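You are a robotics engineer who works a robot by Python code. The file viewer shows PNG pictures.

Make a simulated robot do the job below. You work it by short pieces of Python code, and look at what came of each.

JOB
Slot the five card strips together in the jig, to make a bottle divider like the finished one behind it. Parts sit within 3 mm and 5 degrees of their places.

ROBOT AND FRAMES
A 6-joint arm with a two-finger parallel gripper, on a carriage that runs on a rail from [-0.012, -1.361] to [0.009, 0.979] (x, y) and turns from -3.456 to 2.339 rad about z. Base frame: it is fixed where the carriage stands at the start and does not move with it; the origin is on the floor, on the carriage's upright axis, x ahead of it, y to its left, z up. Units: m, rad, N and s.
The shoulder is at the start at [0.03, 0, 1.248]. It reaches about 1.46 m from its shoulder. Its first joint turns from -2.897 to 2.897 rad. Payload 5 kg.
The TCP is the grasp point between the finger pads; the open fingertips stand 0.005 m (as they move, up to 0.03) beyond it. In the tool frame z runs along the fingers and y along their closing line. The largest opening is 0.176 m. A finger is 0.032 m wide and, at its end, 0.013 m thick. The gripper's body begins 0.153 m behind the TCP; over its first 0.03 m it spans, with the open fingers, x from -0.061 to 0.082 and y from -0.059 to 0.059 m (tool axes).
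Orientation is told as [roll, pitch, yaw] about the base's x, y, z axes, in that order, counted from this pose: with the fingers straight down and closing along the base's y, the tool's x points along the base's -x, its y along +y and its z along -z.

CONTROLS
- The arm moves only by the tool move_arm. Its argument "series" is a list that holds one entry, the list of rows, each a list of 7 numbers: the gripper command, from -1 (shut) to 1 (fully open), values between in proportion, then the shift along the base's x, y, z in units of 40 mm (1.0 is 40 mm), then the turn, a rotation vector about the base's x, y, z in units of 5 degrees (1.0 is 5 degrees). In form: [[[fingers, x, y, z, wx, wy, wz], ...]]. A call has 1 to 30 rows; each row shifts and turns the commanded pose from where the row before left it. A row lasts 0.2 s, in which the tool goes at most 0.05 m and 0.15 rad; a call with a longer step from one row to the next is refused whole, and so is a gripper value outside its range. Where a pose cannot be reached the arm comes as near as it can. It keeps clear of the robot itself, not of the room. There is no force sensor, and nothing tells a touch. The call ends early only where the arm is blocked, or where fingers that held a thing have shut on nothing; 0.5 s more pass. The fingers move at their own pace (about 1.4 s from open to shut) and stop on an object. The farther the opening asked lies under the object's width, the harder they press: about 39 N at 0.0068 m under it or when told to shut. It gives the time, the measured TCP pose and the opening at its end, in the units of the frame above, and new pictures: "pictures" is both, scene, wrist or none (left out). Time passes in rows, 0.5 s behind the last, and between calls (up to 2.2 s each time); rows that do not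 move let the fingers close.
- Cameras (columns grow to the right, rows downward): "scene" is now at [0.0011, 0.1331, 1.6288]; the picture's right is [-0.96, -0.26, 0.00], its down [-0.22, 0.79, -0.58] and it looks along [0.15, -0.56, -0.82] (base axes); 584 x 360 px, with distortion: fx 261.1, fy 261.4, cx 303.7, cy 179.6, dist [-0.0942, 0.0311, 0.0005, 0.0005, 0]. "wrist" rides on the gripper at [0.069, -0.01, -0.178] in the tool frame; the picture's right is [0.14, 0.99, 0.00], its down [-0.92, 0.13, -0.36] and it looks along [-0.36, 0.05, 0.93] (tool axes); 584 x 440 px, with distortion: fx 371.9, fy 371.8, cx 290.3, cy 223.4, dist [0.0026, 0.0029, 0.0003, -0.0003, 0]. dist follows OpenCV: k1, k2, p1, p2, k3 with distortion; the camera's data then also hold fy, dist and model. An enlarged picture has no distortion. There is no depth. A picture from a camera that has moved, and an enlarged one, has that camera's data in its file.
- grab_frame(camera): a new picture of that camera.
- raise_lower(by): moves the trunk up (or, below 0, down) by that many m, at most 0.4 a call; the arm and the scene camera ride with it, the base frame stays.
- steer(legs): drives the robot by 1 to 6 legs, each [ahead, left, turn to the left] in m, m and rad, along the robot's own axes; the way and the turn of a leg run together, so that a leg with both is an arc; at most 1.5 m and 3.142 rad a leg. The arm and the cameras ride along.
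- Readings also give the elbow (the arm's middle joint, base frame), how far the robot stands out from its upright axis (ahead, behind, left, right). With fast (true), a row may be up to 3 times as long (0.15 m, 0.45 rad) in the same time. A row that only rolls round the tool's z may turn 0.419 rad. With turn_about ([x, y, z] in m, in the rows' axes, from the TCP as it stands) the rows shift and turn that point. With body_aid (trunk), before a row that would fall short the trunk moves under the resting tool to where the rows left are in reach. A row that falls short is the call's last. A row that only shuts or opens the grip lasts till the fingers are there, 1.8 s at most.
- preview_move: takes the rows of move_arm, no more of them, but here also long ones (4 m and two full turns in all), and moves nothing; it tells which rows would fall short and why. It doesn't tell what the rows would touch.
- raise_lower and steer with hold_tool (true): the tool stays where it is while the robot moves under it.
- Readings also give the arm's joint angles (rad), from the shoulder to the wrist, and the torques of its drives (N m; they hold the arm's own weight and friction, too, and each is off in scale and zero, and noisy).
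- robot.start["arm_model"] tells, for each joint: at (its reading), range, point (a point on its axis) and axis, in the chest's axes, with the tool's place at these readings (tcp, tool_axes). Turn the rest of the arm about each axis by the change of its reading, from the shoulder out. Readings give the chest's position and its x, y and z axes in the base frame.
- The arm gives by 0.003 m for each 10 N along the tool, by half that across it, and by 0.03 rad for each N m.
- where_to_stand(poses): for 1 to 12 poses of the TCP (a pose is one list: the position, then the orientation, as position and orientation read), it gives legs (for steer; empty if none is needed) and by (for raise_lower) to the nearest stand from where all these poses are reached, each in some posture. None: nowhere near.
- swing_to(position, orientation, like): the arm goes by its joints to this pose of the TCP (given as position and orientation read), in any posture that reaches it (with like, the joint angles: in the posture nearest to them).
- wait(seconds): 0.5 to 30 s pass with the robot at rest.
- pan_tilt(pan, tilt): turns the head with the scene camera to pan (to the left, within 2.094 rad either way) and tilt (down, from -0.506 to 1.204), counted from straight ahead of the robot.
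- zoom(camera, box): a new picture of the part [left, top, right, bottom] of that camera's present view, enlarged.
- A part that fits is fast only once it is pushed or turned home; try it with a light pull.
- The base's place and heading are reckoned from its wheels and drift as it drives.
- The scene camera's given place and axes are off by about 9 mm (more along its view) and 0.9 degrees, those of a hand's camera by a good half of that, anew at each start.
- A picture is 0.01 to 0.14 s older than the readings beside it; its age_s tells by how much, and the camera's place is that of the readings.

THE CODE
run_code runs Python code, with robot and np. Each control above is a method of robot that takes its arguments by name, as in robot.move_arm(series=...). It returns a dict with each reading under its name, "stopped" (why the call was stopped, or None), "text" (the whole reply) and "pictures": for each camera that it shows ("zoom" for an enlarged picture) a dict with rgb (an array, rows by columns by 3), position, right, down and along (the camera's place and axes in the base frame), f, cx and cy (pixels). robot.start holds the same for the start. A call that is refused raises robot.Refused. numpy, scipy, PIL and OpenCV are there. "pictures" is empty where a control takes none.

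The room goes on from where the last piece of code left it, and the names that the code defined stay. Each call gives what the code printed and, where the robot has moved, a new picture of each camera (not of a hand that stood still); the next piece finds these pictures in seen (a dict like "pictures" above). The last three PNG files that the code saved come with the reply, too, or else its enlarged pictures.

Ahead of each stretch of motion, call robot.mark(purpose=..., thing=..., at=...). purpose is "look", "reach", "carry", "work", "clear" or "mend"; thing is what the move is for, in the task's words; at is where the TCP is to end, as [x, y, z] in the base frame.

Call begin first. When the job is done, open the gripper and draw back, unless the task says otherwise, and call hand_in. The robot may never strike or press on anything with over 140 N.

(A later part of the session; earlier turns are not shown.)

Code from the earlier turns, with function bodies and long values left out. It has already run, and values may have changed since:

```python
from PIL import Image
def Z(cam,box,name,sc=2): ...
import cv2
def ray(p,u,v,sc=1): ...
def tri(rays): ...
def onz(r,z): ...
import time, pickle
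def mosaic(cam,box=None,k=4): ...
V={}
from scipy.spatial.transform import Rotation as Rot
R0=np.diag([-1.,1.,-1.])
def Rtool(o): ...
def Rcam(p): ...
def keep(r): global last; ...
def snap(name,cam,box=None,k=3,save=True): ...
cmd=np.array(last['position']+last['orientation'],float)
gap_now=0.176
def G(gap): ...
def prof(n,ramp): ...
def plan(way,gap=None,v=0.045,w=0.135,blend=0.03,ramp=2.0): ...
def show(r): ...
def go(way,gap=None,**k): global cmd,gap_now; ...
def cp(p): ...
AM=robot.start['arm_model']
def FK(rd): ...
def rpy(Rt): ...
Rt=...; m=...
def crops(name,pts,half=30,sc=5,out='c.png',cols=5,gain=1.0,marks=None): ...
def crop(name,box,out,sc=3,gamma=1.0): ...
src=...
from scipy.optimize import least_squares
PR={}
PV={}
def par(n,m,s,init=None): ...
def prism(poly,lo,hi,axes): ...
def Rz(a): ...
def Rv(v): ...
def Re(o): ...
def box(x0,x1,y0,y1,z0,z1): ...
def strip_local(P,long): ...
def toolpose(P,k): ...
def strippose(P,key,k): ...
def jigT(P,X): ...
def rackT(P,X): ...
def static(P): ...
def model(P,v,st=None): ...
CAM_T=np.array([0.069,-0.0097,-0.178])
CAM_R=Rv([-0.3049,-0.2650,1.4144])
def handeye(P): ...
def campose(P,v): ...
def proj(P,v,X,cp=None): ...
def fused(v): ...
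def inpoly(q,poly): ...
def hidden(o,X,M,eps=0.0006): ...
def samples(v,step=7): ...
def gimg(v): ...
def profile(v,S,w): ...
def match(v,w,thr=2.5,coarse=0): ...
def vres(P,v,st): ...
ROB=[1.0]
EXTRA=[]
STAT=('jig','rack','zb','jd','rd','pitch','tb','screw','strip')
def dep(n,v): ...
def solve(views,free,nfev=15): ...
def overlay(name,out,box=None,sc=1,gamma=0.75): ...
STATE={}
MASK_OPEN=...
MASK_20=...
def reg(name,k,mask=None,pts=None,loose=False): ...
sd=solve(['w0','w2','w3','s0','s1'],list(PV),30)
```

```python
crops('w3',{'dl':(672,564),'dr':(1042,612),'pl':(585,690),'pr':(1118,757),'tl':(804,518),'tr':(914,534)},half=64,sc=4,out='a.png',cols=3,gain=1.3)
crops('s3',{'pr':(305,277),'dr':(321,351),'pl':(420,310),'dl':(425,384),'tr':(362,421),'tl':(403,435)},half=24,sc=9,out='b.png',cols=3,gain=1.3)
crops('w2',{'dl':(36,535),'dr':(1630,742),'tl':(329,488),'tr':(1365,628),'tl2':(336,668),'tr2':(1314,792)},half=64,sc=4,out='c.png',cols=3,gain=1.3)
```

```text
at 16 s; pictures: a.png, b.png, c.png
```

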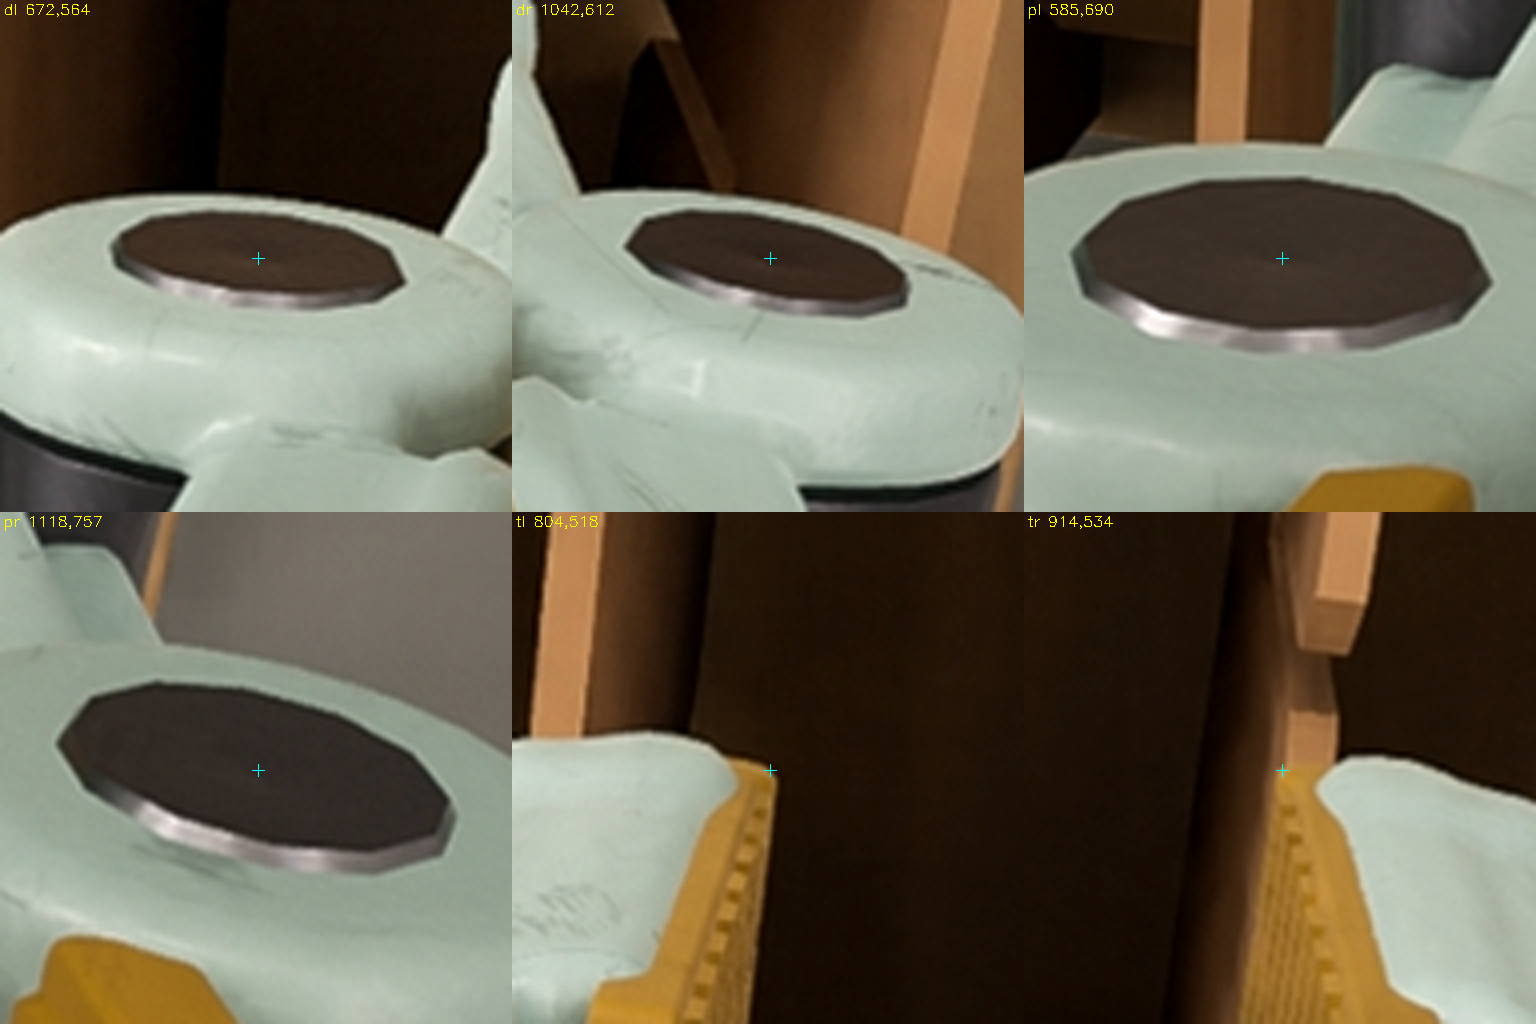

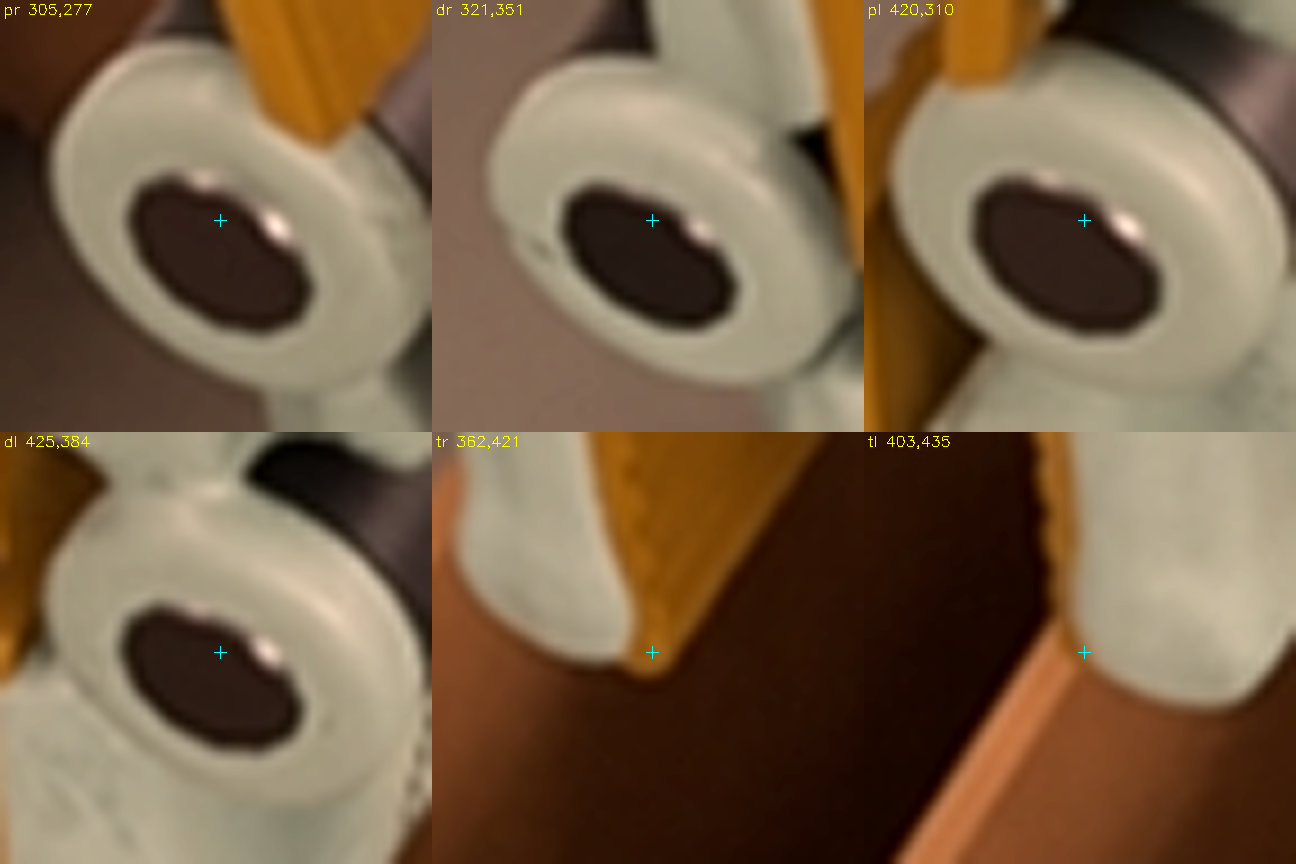

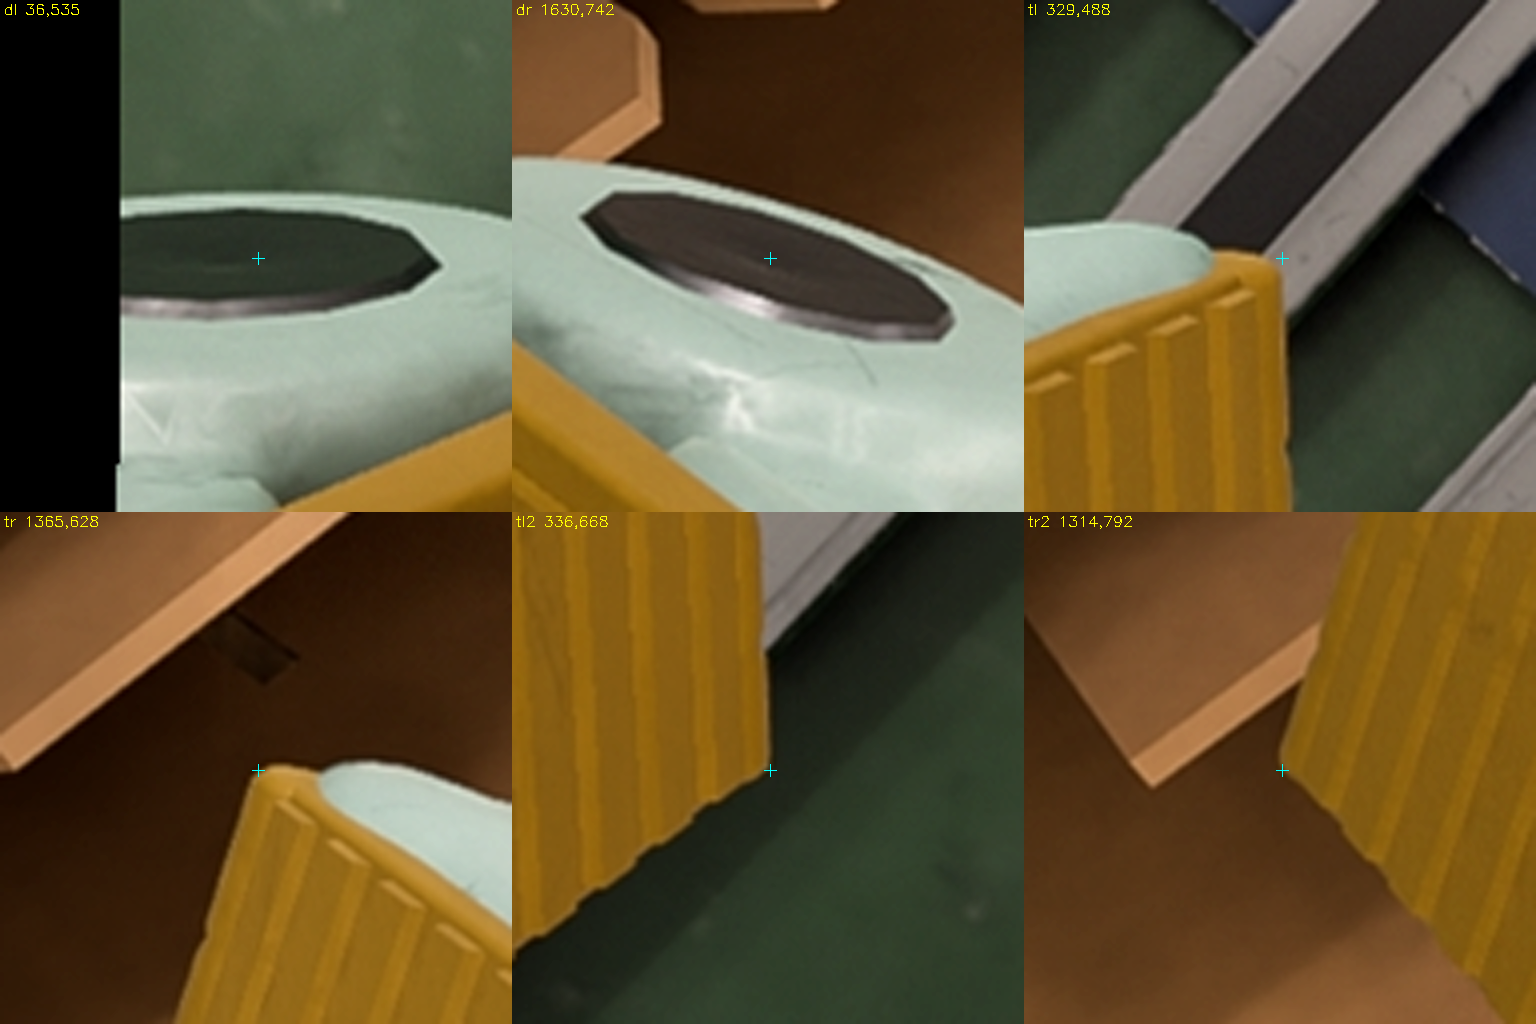

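```python
par('fx',[0.022,0.0157],[0.01,0.0005]);par('d20',[0.028,-0.01],0.02);par('p20',[0.032,-0.05],0.02);par('dO',[0.105,-0.035],0.02);par('tO',[0.0885,0.0048],[0.001,0.0007]);par('t20',[0.0107,0.029],[0.001,0.002])
FO=[('w3','d20',0,1,-1,672.3,563.3,.7),('w3','d20',0,1,1,1041.3,611.3,.7),('w3','p20',0,1,-1,585.3,688.8,.7),('w3','p20',0,1,1,1118,756.3,.7),
('s3','p20',0,1,1,305,281.3,.4),('s3','d20',0,1,1,320.5,355.3,.4),('s3','p20',0,1,-1,418,314.5,.4),('s3','d20',0,1,-1,423.8,387.2,.4),
('w2','dO',0,1,1,1630,742,1),('w2','dO',0,1,-1,31,534,1.5),('w2','tO',1,1,-1,328.5,487.5,1),('w2','tO',1,1,1,1364.5,627.5,1),('w2','tO',1,-1,-1,336,668,1),('w2','tO',1,-1,1,1313.5,790,1),
('w3','t20',1,1,-1,804.5,517.5,1.2),('w3','t20',1,1,1,913,533,1.2),('s3','t20',1,1,1,362.5,423,1)]
def fing(P):
    o=[]
    for vn,key,xi,sx,sy,u,w,sg in FO:
        v=V[vn];p,R=toolpose(P,v['k']);X=p+R@R0@[sx*P['fx'][xi],sy*P[key][0],P[key][1]]
        o.append((proj(P,v,X)-[u,w])/sg)
    return np.concatenate(o)
EXTRA[:]=[fing]
sd=solve(['w0','w2','w3','s0','s1'],list(PV),30)
print(fing(PV));print(PV['X'],sd['X'],PV['zb'])
PV['jd'][5]+=0.003;PV['jd'][6]+=0.002;PV['jd'][4]+=0.001;PV['pitch'][0]=PV['strip'][2]/4
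ALL=['w0','w1','w2','w3','s0','s1','s3']
t0=time.time()
for w,c in((5,6),(4,0),(3,0),(2,0)):
    for n in ALL: match(V[n],w,coarse=c if n in('w1','s3') else 0)
    ROB[0]=w/3;sd=solve(ALL,list(PV),8)
    print(time.time()-t0,{n:(len(V[n]['r']),round(float(np.median(abs(V[n]['r']))),2)) for n in ALL})
for n in PV: print(n,PV[n],sd[n], PV[n]-PR[n][0] if n[0]=='T' else '')
print(fing(PV))
overlay('w3','a.png');overlay('w2','b.png',[320,580,1170,1319],2)
```

```text
[ 0.6004 -0.3569  0.7012  0.7972 -0.1742 -0.0093 -0.1307 -0.3489  0.1922
 -0.0486 -0.1759  0.5802  0.287  -0.4757 -0.4337 -0.0893 -1.0504 -0.1185
 -1.3977  0.0733  0.1676  0.939   0.6159 -0.6949 -0.2316 -0.6114 -0.4842
  0.3503  0.5911  0.2998  1.0261 -0.3514  0.6247  0.0313]
[-0.0019  0.0045  0.0014  0.0009 -0.0043  0.0019] [0.0005 0.0001 0.0013 0.0008 0.0017 0.0007] [0.862]
5.552112102508545 {'w0': (699, 0.43), 'w1': (697, 0.64), 'w2': (1598, 0.29), 'w3': (1077, 0.16), 's0': (1379, 0.25), 's1': (1607, 0.24), 's3': (1268, 0.24)}
10.387142896652222 {'w0': (744, 0.43), 'w1': (774, 0.43), 'w2': (1709, 0.21), 'w3': (1144, 0.14), 's0': (1376, 0.2), 's1': (1614, 0.18), 's3': (1274, 0.2)}
14.018076658248901 {'w0': (748, 0.31), 'w1': (774, 0.32), 'w2': (1728, 0.2), 'w3': (1148, 0.13), 's0': (1372, 0.18), 's1': (1609, 0.17), 's3': (1276, 0.16)}
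17.581150770187378 {'w0': (737, 0.27), 'w1': (765, 0.29), 'w2': (1715, 0.17), 'w3': (1144, 0.13), 's0': (1365, 0.17), 's1': (1594, 0.16), 's3': (1265, 0.16)}
zb [0.8608] [0.0011] 
pitch [0.0659] [0.0001] 
tb [0.0115] [0.0001] 
screw [0.0098 0.0023] [0.0001 0.0002] 
strip [0.1198 0.0032 0.2606 0.1946 0.0039 0.005  0.0081 0.0609 0.0608] [0.0002 0.     0.0004 0.0003 0.     0.0001 0.0001 0.0002 0.0002] 
jig [ 0.4513 -0.7839 -0.0107] [0.0005 0.0006 0.0009] 
rack [ 0.4651 -0.4247 -0.0095] [0.0005 0.0005 0.001 ] 
rd [0.1247 0.0997] [0.0002 0.0002] 
jd [0.1147 0.1645 0.0547 0.1114 0.1308 0.143  0.1358 0.0546 0.0443 0.0448
 0.0039 0.0039 0.0062] [0.0002 0.0003 0.0001 0.0002 0.0002 0.0002 0.0002 0.0001 0.0002 0.0001
 0.0001 0.0001 0.0001] 
X [-0.0019  0.0044  0.0012  0.0008 -0.0041  0.0018] [0.0004 0.0001 0.0012 0.0005 0.0007 0.0006] 
S [-0.0101  0.0151 -0.0004  0.0051 -0.0098  0.0117] [0.0008 0.0011 0.0016 0.0006 0.0007 0.001 ] 
S1_r [ 0.3811 -0.424  -0.0001  0.0015 -0.0001 -1.581 ] [0.0004 0.0005 0.0001 0.0006 0.0006 0.0009] 
L1_r [ 0.4229 -0.4244  0.      0.0016  0.0002 -1.5812] [0.0004 0.0005 0.0001 0.0007 0.0006 0.0009] 
S2_r [ 0.4649 -0.4248  0.      0.0012  0.0001 -1.5809] [0.0005 0.0005 0.0001 0.0008 0.0008 0.001 ] 
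L2_r [ 0.5069 -0.4253  0.0001  0.0016  0.0004 -1.581 ] [0.0005 0.0005 0.0001 0.0008 0.0006 0.0009] 
S3_r [ 0.5489 -0.4257  0.      0.0023 -0.     -1.5805] [0.0006 0.0005 0.0001 0.0009 0.0007 0.0011] 
T0 [ 0.0056 -0.6533  1.135   0.0006  0.0004 -0.0013] [0.0006 0.0006 0.0004 0.0007 0.0009 0.0008] [-0.0004  0.0006 -0.0001  0.0008  0.0007 -0.001 ]
T1 [ 0.0107 -0.6534  1.1354  0.0019 -0.0021  0.0023] [0.0005 0.0005 0.0004 0.0006 0.0009 0.0007] [ 0.      0.0006 -0.0002  0.0008  0.0008 -0.0007]
T2 [ 0.3002 -0.5501  1.1243 -0.0129  0.0066 -0.9003] [0.0004 0.0004 0.0003 0.0006 0.0007 0.0007] [ 0.0005 -0.0004  0.0003 -0.0024  0.0003  0.0025]
T3 [ 0.4908 -0.4298  1.0687 -0.0086  0.0027 -1.5835] [0.0005 0.0004 0.0003 0.0007 0.0007 0.0007] [-0.0005 -0.0001 -0.0001  0.0008 -0.002  -0.0013]
Cs0 [-0.0087  0.0159  0.0021  0.0049 -0.0131  0.0101] [0.0011 0.0013 0.0017 0.0005 0.0007 0.0009] 
Cs1 [-0.0001  0.0002  0.0001 -0.0001  0.     -0.0002] [0.0003 0.0002 0.0003 0.0005 0.0005 0.0004] 
Cs3 [ 0.0001 -0.0002 -0.0001  0.0001 -0.      0.0002] [0.0003 0.0002 0.0003 0.0005 0.0005 0.0004] 
fx [0.0172 0.0159] [0.0003 0.0001] 
d20 [ 0.0282 -0.0152] [0.0001 0.0011] 
p20 [ 0.0295 -0.065 ] [0.0001 0.0011] 
dO [ 0.1059 -0.039 ] [0.0004 0.0011] 
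tO [0.088  0.0048] [0.0005 0.0007] 
t20 [0.0103 0.0284] [0.0002 0.0009] 
[ 0.579  -0.2633  0.5118  0.8863 -0.1835 -0.0369 -0.2946 -0.3745 -0.2017
 -0.6014 -0.2121  0.1467  0.0115 -0.0023 -0.4254  0.4325 -1.1293 -0.101
 -1.4931  0.0439  0.2209  0.9953  0.6163 -0.6083 -0.2195 -0.6811 -0.4316
  0.3146  0.6753  0.087   1.0077 -0.5732  0.5029 -0.3811]
at 16 s; pictures: a.png, b.png
```

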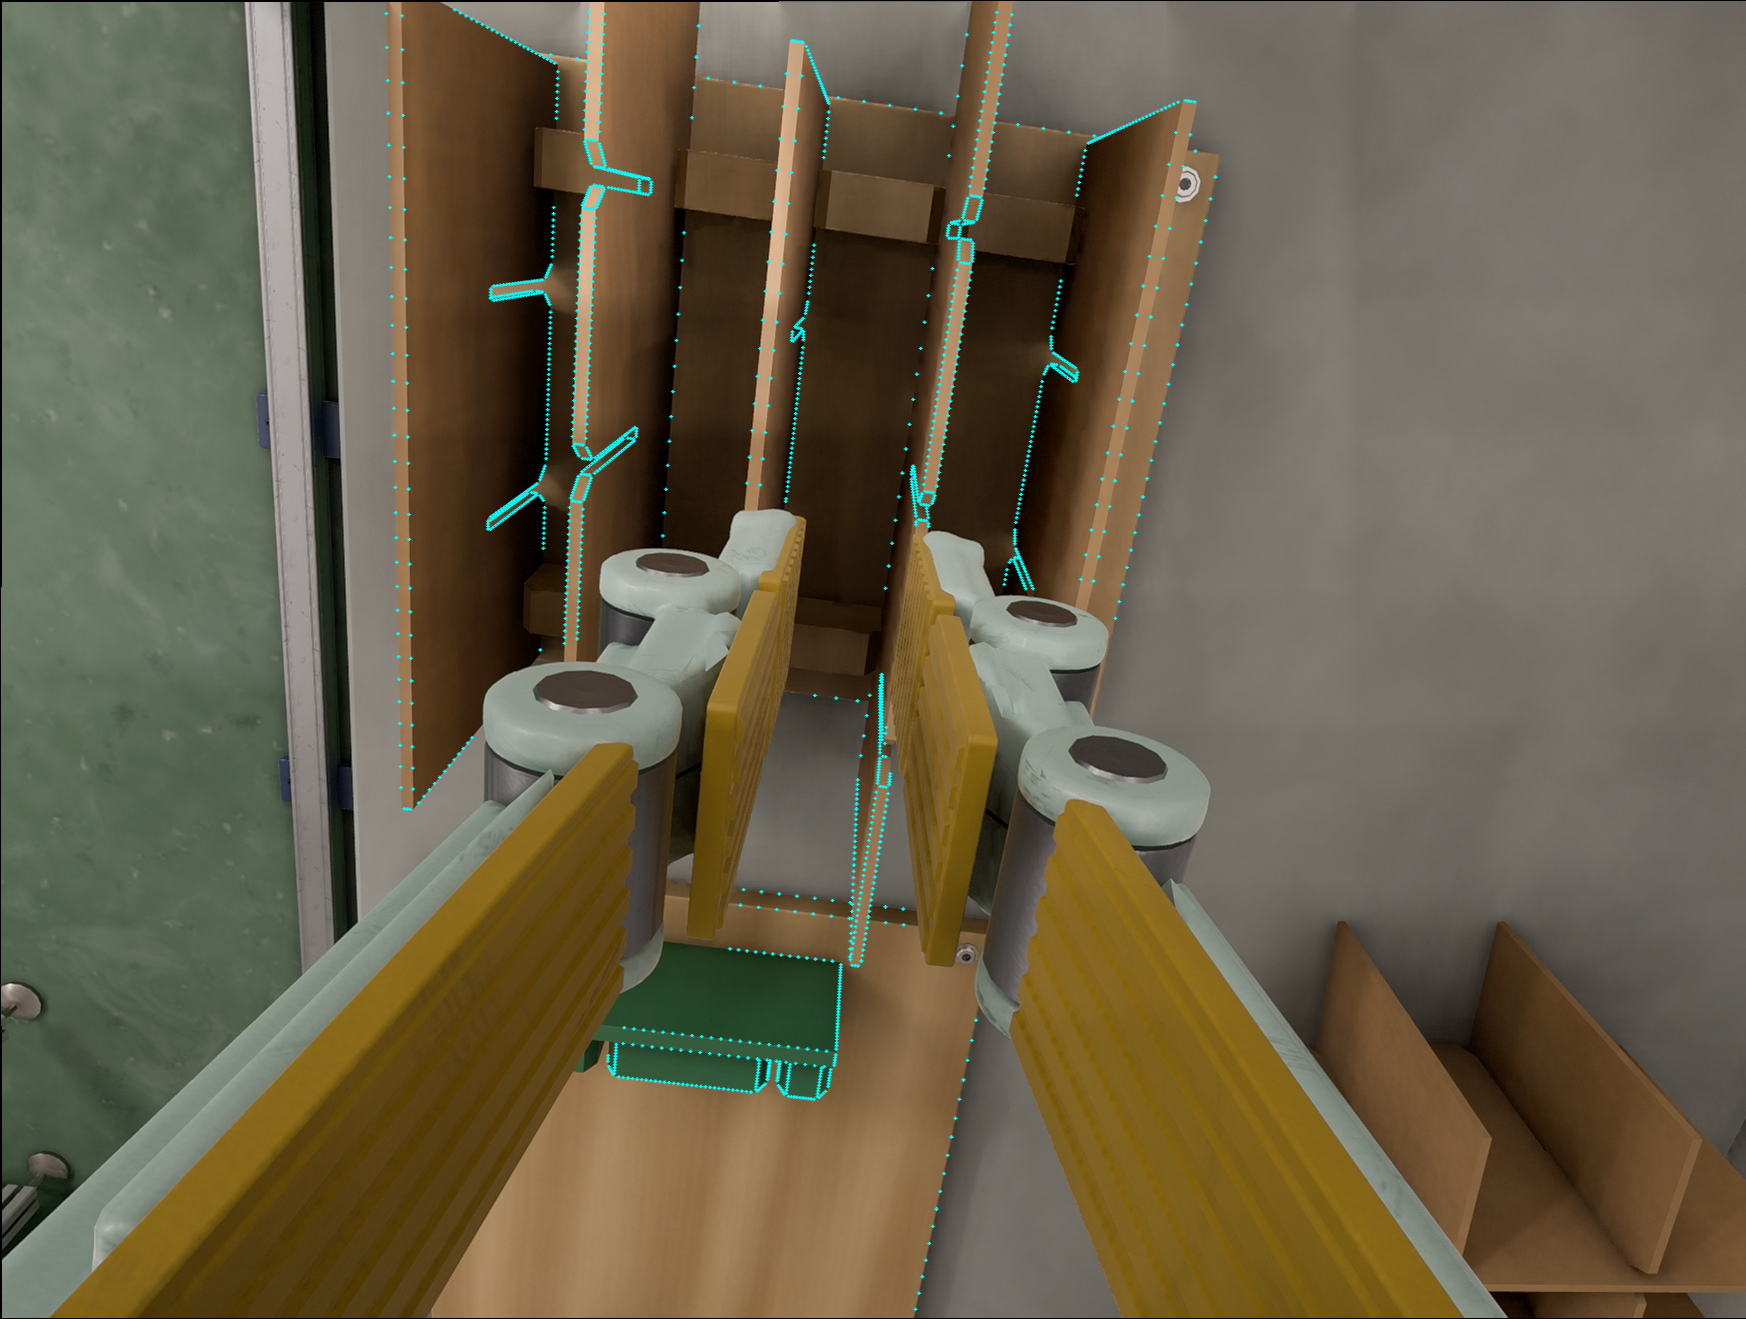

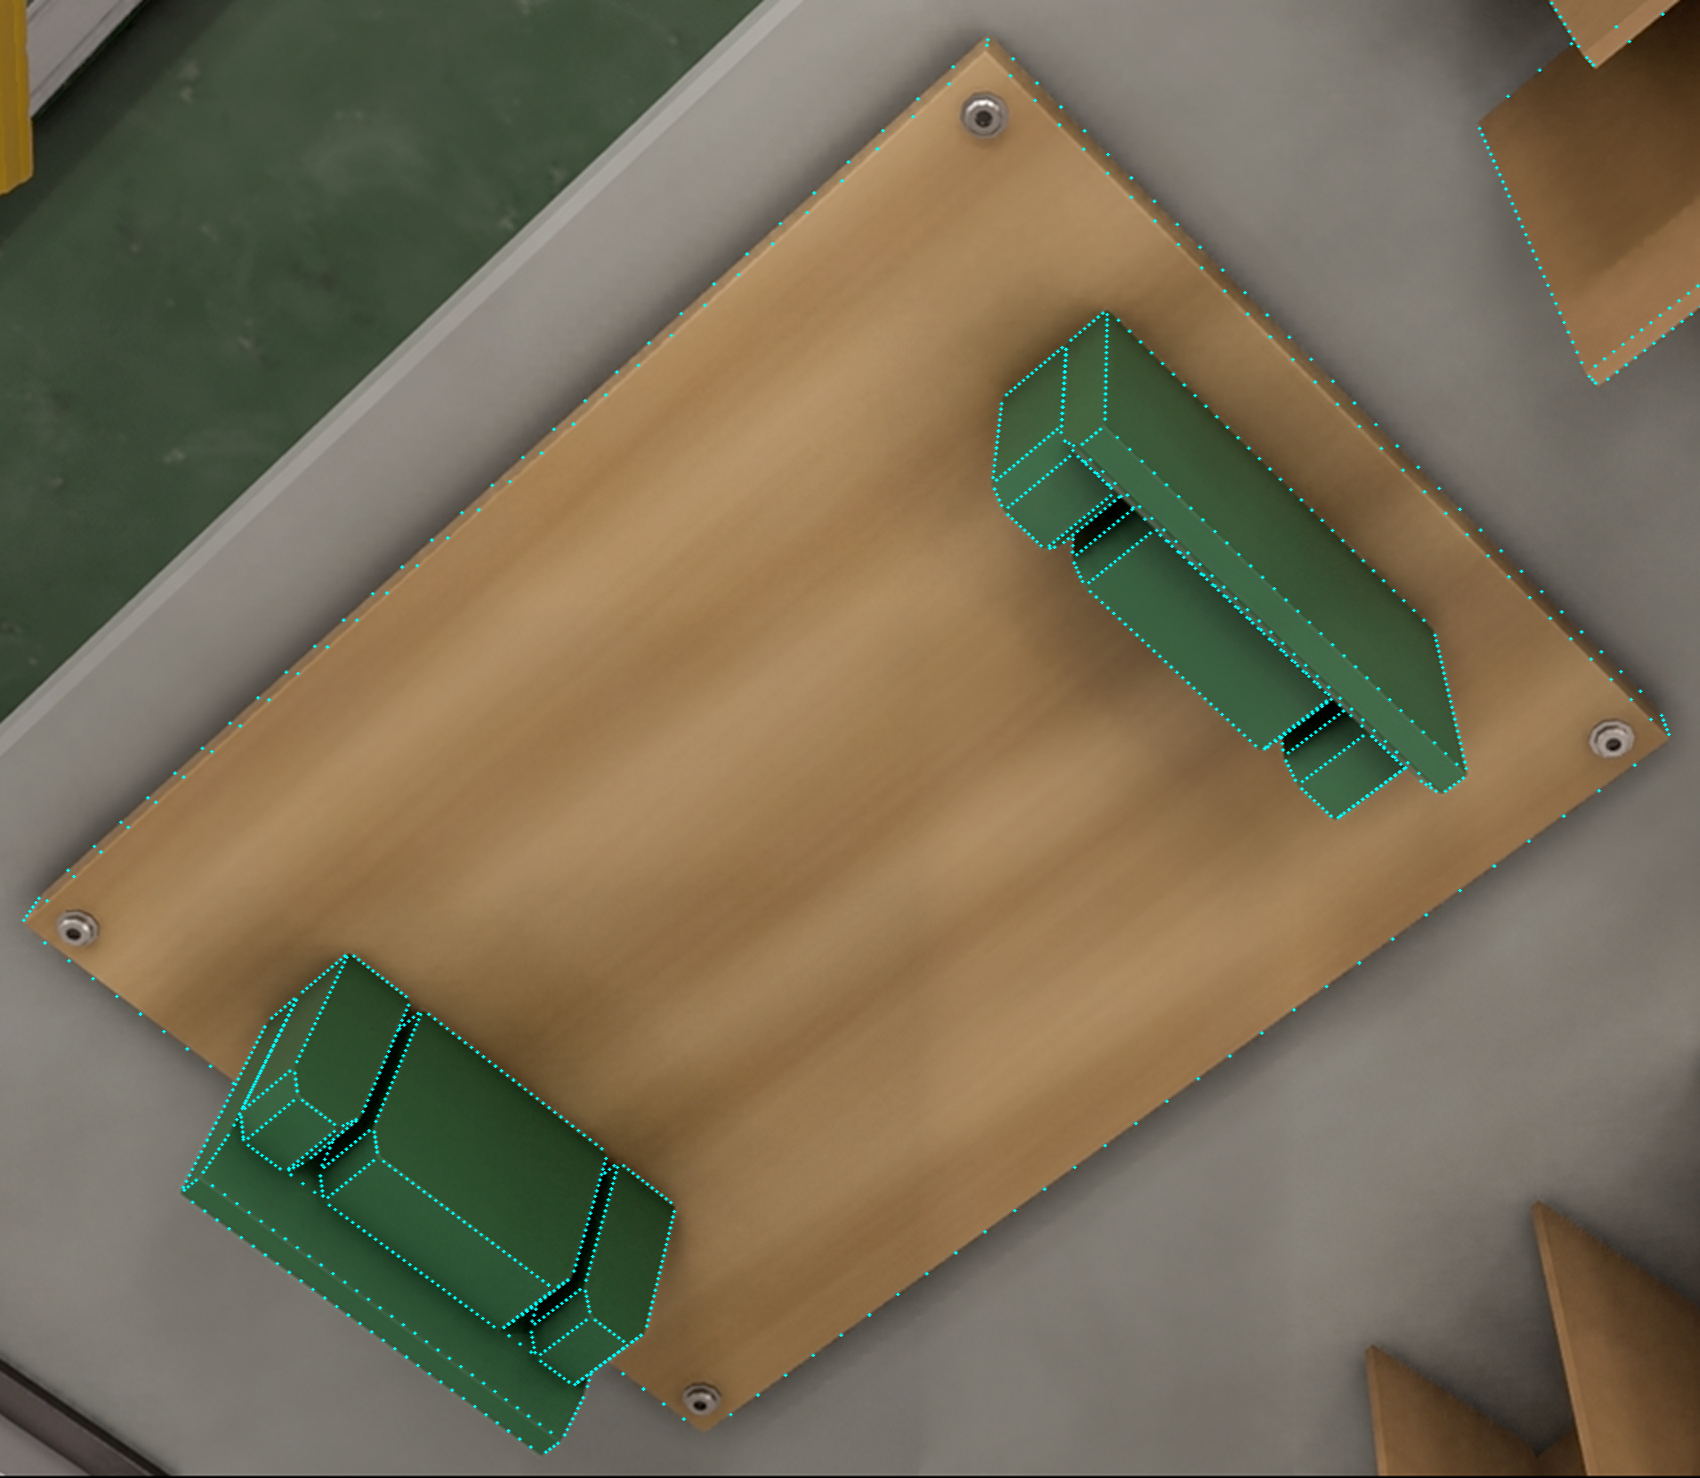

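```python
NK=[3]
def look(mask,sbox=None,free=(),coarse=7,verbose=True):
    NK[0]+=1;k=str(NK[0]);names=['w'+k]
    snap('w'+k,'wrist',save=False);reg('w'+k,k,mask);fr=['T'+k]+list(free)
    if sbox is not None:
        snap('s'+k,'scene',sbox,k=6,save=False);reg('s'+k,k);names.append('s'+k);fr.append('Cs'+k)
    refit(names,fr,coarse); ALL.extend(names); return k
def refit(names,fr,coarse=7):
    ex=EXTRA[:];EXTRA[:]=[]
    for w,c in((4,coarse),(3,0),(2,0)):
        for n in names: match(V[n],w,coarse=c if n[0]=='w' else min(c,2))
        ROB[0]=w/3;sd=solve(names,fr,8)
    EXTRA[:]=ex
    print({n:(len(V[n]['r']),round(float(np.median(abs(V[n]['r']))),2)) for n in names})
    for n in fr: print(n,PV[n],'sd',sd[n],'d',PV[n]-PR[n][0])
robot.mark(purpose='reach',thing='long card strip (rear one in the rack)',at=[0.5069,-0.4253,0.979])
r=go([[0.5069,-0.4250,1.035,0,0,-1.581],[0.5069,-0.4250,0.979,0,0,-1.581]],v=0.025,blend=0.015)
k=look(MASK_20)
overlay('w'+k,'a.png')
```

```text
6 rows
t 17.7 stopped None pos [0.5066, -0.4249, 0.9774] ori [-0.001, 0.003, -1.579] gap 0.0204
   cmd [ 0.5069 -0.425   0.979   0.      0.     -1.581 ]  err [-0.0003  0.0001 -0.0016 -0.001   0.003   0.002 ]
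   q [-0.517, 0.654, 0.0, 2.133, 0.005, 0.358, 0.899] tau [7.11, -54.66, -0.85, -7.94, -0.03, 0.36, 0.53] chest [-0.0003, 0.0003, 1.2486]
{'w4': (1349, 0.22)}
T4 [ 0.5053 -0.4251  0.9789 -0.0001  0.0043 -1.5816] sd [0.     0.     0.     0.0002 0.0002 0.0001] d [-0.0012 -0.0003  0.0014  0.0017  0.001  -0.0021]
at 18 s; pictures: scene, wrist, a.png
```

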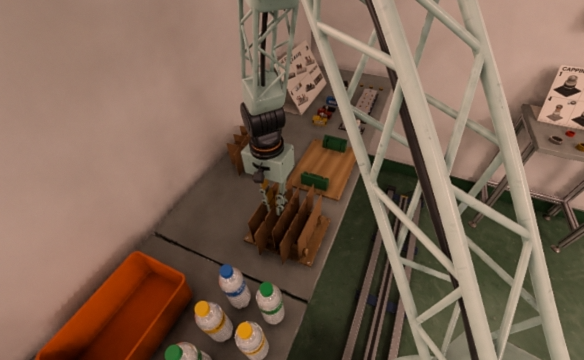

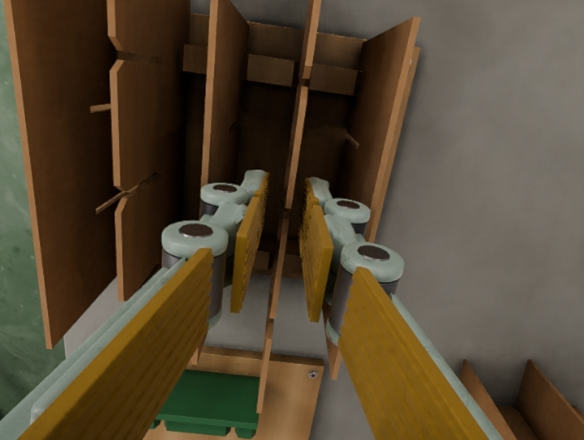

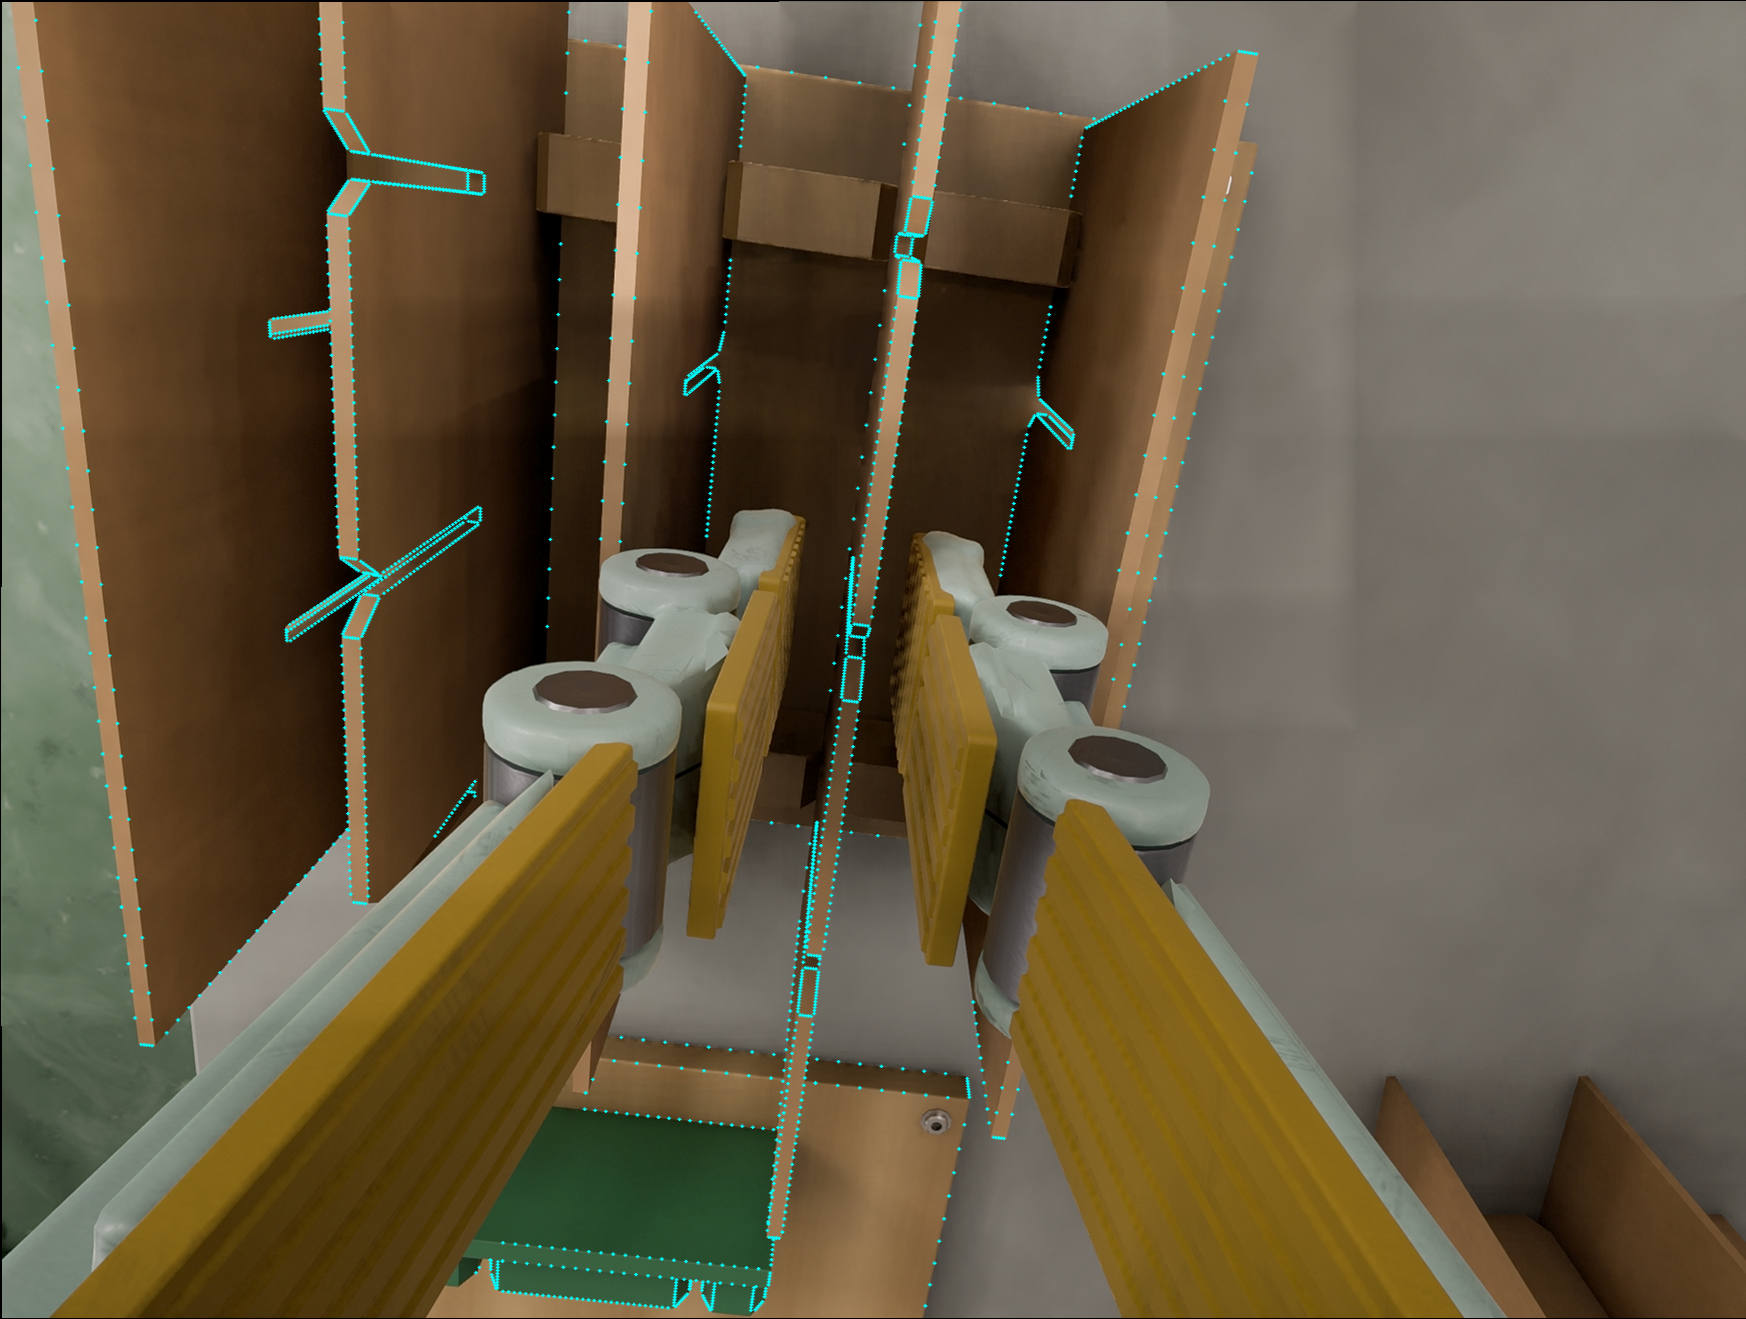

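```python
def globalfit(show=('zb','pitch','strip','jig','X')):
    for w in (2,):
        for n in ALL: match(V[n],w)
        ROB[0]=w/3;sd=solve(ALL,list(PV),8)
    print({n:round(float(np.median(abs(V[n]['r']))),2) for n in ALL})
    for n in PV:
        if n in show or n in STATE.values(): print(n,PV[n],sd[n])
    for n in PV:
        if n[0]=='T' and n!='T0': print(n,PV[n],'fit-read',PV[n]-PR[n][0],'fit-cmd',PV[n]-V['w'+n[1:]]['read']['cmd'])
np.set_printoptions(linewidth=220)
globalfit()
def grip(gap,d=(0,0,0),extra=1):
    global cmd,gap_now
    d=np.array(d,float);rows=[]
    if np.abs(d).max()>0: rows.append([G(gap),*(d/0.04).tolist(),0,0,0])
    rows+=[[G(gap),0,0,0,0,0,0]]*extra
    r=robot.move_arm(series=[rows]);cmd=cmd.copy();cmd[:3]+=d;gap_now=gap;keep(r);last['cmd']=cmd.copy();show(r);return r
dx=float(np.clip(PV['L2_r'][0]-PV['T4'][0],-0.002,0.002));print(dx)
r=grip(0,(dx,0,0))
snap('w5','wrist');
```

```text
{'w0': 0.28, 'w1': 0.28, 'w2': 0.17, 'w3': 0.12, 's0': 0.17, 's1': 0.18, 's3': 0.16, 'w4': 0.16}
zb [0.8599] [0.001]
pitch [0.0661] [0.0001]
strip [0.1201 0.0031 0.2612 0.1951 0.0039 0.005  0.0081 0.0611 0.0611] [0.0002 0.     0.0004 0.0003 0.     0.     0.0001 0.0002 0.0002]
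jig [ 0.4519 -0.7843 -0.0104] [0.0004 0.0005 0.0008]
X [-0.0018  0.0044  0.0007  0.0008 -0.0035  0.002 ] [0.0004 0.0001 0.0011 0.0005 0.0006 0.0006]
S1_r [ 0.3814 -0.4237 -0.      0.001   0.     -1.5807] [0.0003 0.0004 0.0001 0.0006 0.0005 0.0008]
L1_r [ 0.4234 -0.4241  0.      0.001   0.0003 -1.5807] [0.0003 0.0004 0.0001 0.0006 0.0005 0.0008]
S2_r [ 0.4654 -0.4245  0.      0.0006  0.     -1.5806] [0.0004 0.0004 0.0001 0.0006 0.0007 0.0009]
L2_r [ 0.5075 -0.4249  0.0001  0.0013  0.0003 -1.5807] [0.0004 0.0005 0.0001 0.0006 0.0005 0.0008]
S3_r [ 0.5495 -0.4253  0.0001  0.0017  0.     -1.5804] [0.0004 0.0005 0.0001 0.0006 0.0006 0.0009]
T1 [ 0.0105 -0.6536  1.1354  0.0017 -0.0019  0.0026] fit-read [-0.0002  0.0004 -0.0002  0.0007  0.001  -0.0004] fit-cmd [-0.0009  0.     -0.0003 -0.0003  0.0011 -0.0004]
T2 [ 0.3004 -0.5502  1.124  -0.0131  0.0064 -0.8997] fit-read [ 0.0007 -0.0005  0.0001 -0.0027  0.0001  0.003 ] fit-cmd [ 0.0004 -0.0002 -0.001  -0.0131  0.0064  0.0003]
T3 [ 0.4914 -0.4295  1.0683 -0.0092  0.0023 -1.583 ] fit-read [ 0.0001  0.0002 -0.0005  0.0003 -0.0025 -0.0009] fit-cmd [-0.0006 -0.0025 -0.0017 -0.0092  0.0023  0.002 ]
T4 [ 0.5059 -0.4247  0.9782 -0.0006  0.0038 -1.5811] fit-read [-0.0006 -0.      0.0007  0.0012  0.0005 -0.0017] fit-cmd [-0.001   0.0003 -0.0008 -0.0006  0.0038 -0.0001]
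0.0016397583722103093
t 18.5 stopped None pos [0.5087, -0.4254, 0.9787] ori [-0.001, 0.003, -1.579] gap 0.0028
   cmd [ 0.5085 -0.425   0.979   0.      0.     -1.581 ]  err [ 0.0002 -0.0004 -0.0003 -0.001   0.003   0.002 ]
   q [-0.518, 0.654, 0.0, 2.129, 0.003, 0.36, 0.902] tau [5.89, -53.32, -0.96, -8.04, 0.12, 0.32, 0.65] chest [-0.0005, 0.0003, 1.2486]
at 19 s; pictures: scene, wrist, w5.png
```

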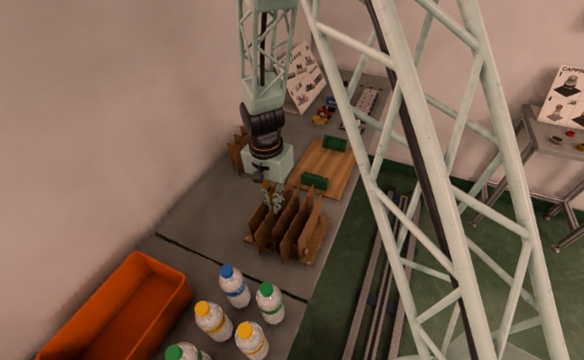

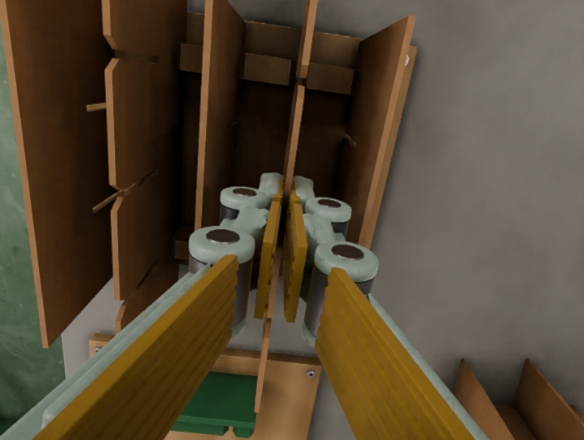

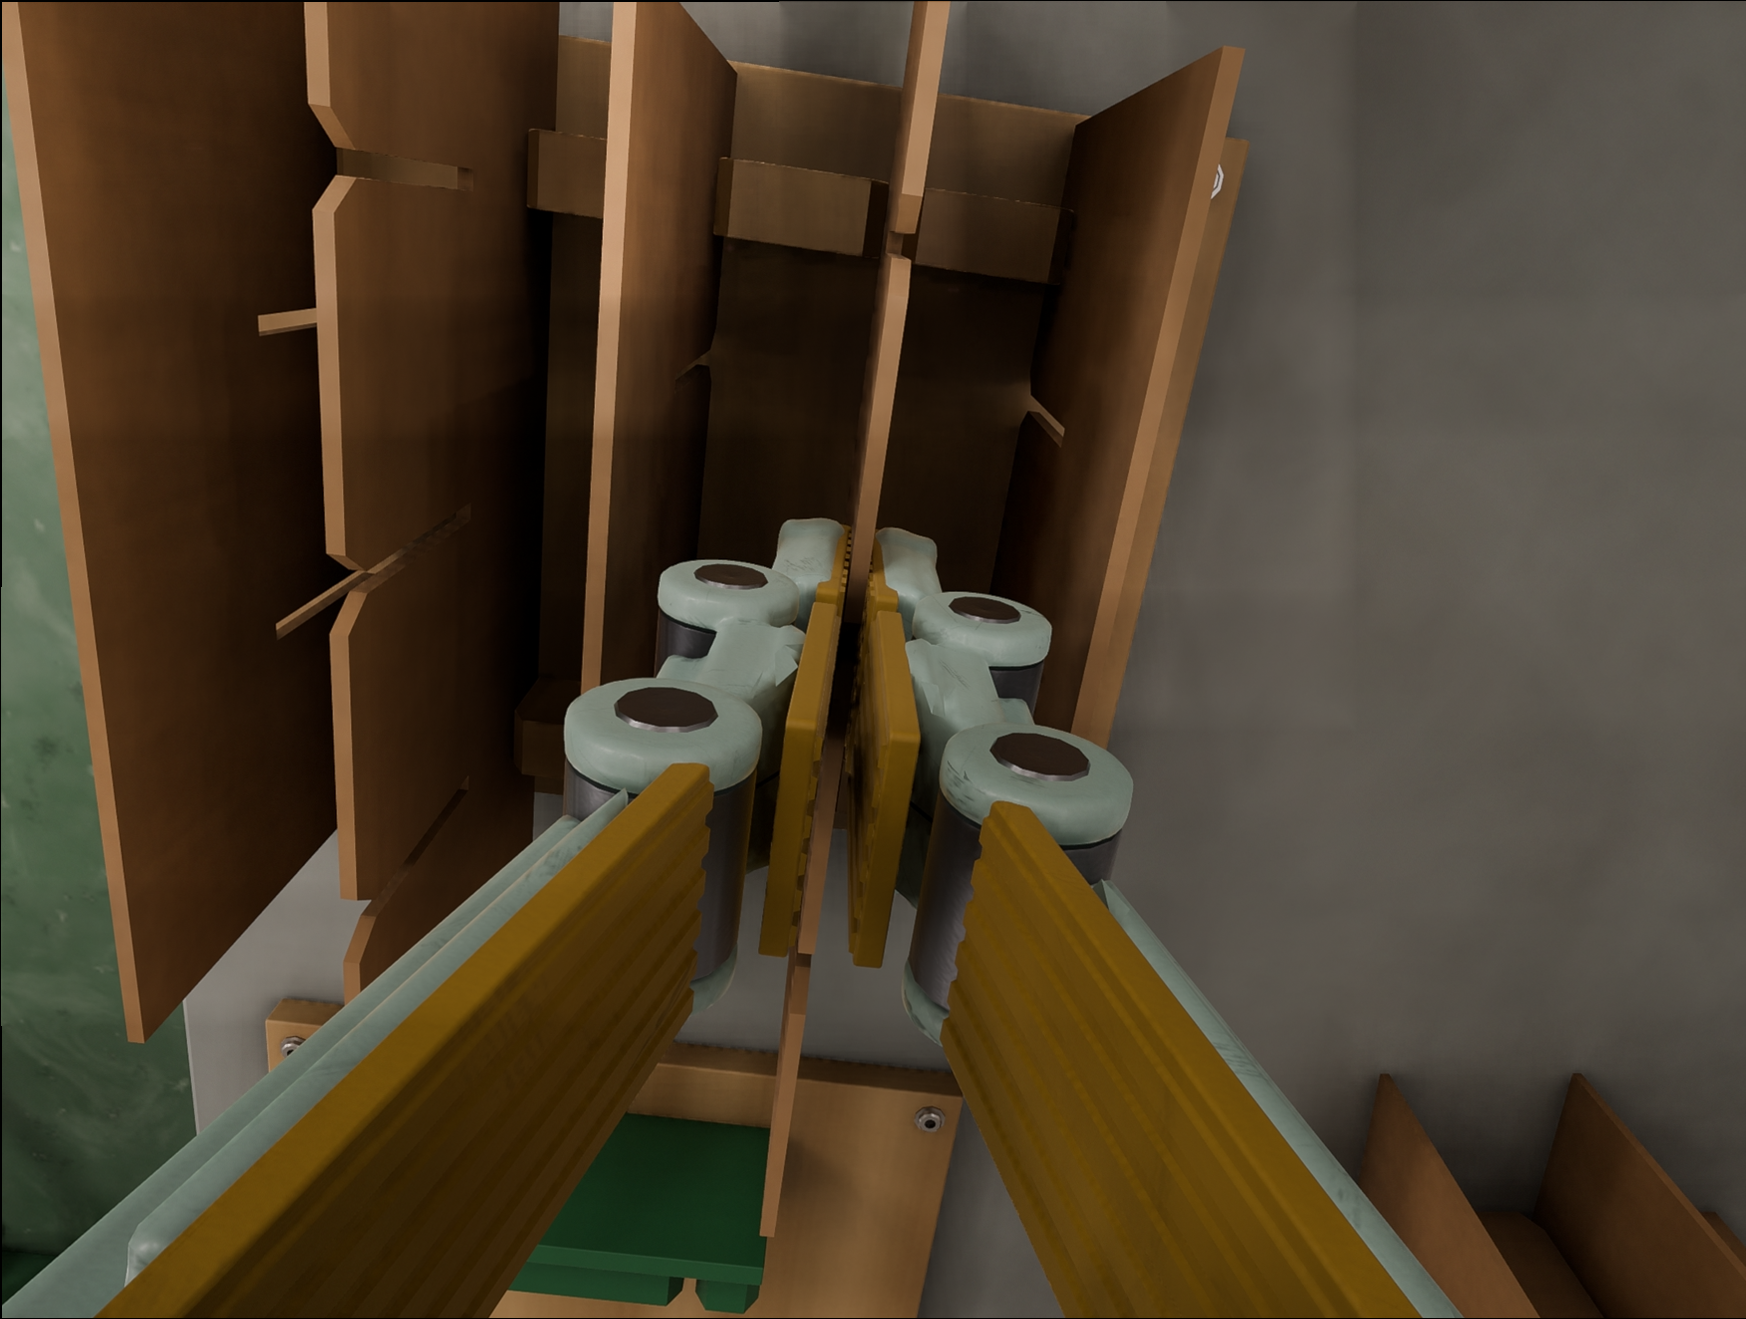

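```python
MASK_0=[[(770,510),(945,520),(950,585),(1060,605),(1050,715),(1142,750),(1125,880),(1490,1330),(1030,1330),(935,1055),(890,1000),(890,975),(750,965),(735,1000),(480,1330),(-10,1330),(-10,1300),(555,805),(555,700),(650,655),(650,560),(770,550)]]
NK[0]=5
def hold(n,k):
    p,R=toolpose(PV,k);ps,Rs=strippose(PV,STATE[n],k)
    q=np.concatenate([R.T@(ps-p),Rot.from_matrix(R.T@Rs).as_euler('xyz')]);print('in hand (if unmoved)',q)
    q[[1,3,5]]=0
    par(n+'_h',q,[0.002,0.001,0.002,0.01,0.02,0.01]);STATE[n]=n+'_h'
reg('w5','5',MASK_0);hold('L2','5');V['w5']['state']=dict(STATE);refit(['w5'],['T5','L2_h']);ALL.append('w5')
tg=jigT(PV,[0.033,0,0]);yawL=PV['jig'][2]-np.pi/2;print(tg,yawL)
robot.mark(purpose='carry',thing='long card strip, into the rear slots of the jig',at=[float(tg[0]),float(tg[1]),0.979])
r=go([[cmd[0]-0.0005,cmd[1],1.075,0,0,yawL],[tg[0],tg[1],1.075,0,0,yawL],[tg[0],tg[1],1.044,0,0,yawL]],blend=0.035,v=0.04,ramp=2.5)
k=look(MASK_0,[270,100,370,215],['L2_h'])
overlay('w'+k,'a.png');overlay('s'+k,'b.png',sc=2)
```

```text
in hand (if unmoved) [-0.0005 -0.0005  0.0015  0.0024 -0.0015 -0.0013]
{'w5': (1181, 0.13)}
T5 [ 0.5079 -0.425   0.9782  0.0002  0.0027 -1.581 ] sd [0.     0.     0.     0.0002 0.0002 0.0001] d [-0.0001  0.0003 -0.0004  0.0014  0.0009 -0.0016]
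L2_h [ 0.      0.0001  0.002  -0.0035 -0.0022  0.0001] sd [0.0001 0.     0.0002 0.0007 0.002  0.0002] d [ 0.0005  0.0001  0.0005 -0.0035 -0.0007  0.0001]
[ 0.4849 -0.7846  0.8599] -1.5811753914562523
14 rows
t 21.8 stopped None pos [0.4843, -0.7846, 1.0425] ori [-0.003, 0.001, -1.58] gap 0.0028
   cmd [ 0.4849 -0.7846  1.044   0.      0.     -1.5812]  err [-0.0006  0.     -0.0015 -0.003   0.001   0.0012]
   q [-0.182, 0.833, 0.0, 1.461, -0.002, 0.85, 0.569] tau [6.86, -68.91, -0.33, -16.98, 0.21, 0.32, 0.64] chest [-0.0008, 0.0006, 1.2486]
{'w6': (401, 0.32), 's6': (812, 0.18)}
T6 [ 0.4838 -0.7847  1.0421 -0.0008  0.0016 -1.5812] sd [0.0001 0.0001 0.0002 0.0007 0.0008 0.0004] d [ 0.0002 -0.0007 -0.0003  0.0016  0.0013 -0.0019]
L2_h [ 0.0001  0.      0.0018 -0.0018 -0.0032 -0.0004] sd [0.0001 0.     0.0003 0.0006 0.0018 0.0002] d [ 0.0005  0.      0.0002 -0.0018 -0.0017 -0.0004]
Cs6 [ 0.0001  0.0001 -0.      0.0003 -0.      0.0003] sd [0.0002 0.0002 0.0003 0.0002 0.0004 0.0002] d [ 0.0001  0.0001 -0.      0.0003 -0.      0.0003]
at 22 s; pictures: scene, wrist, a.png, b.png
```

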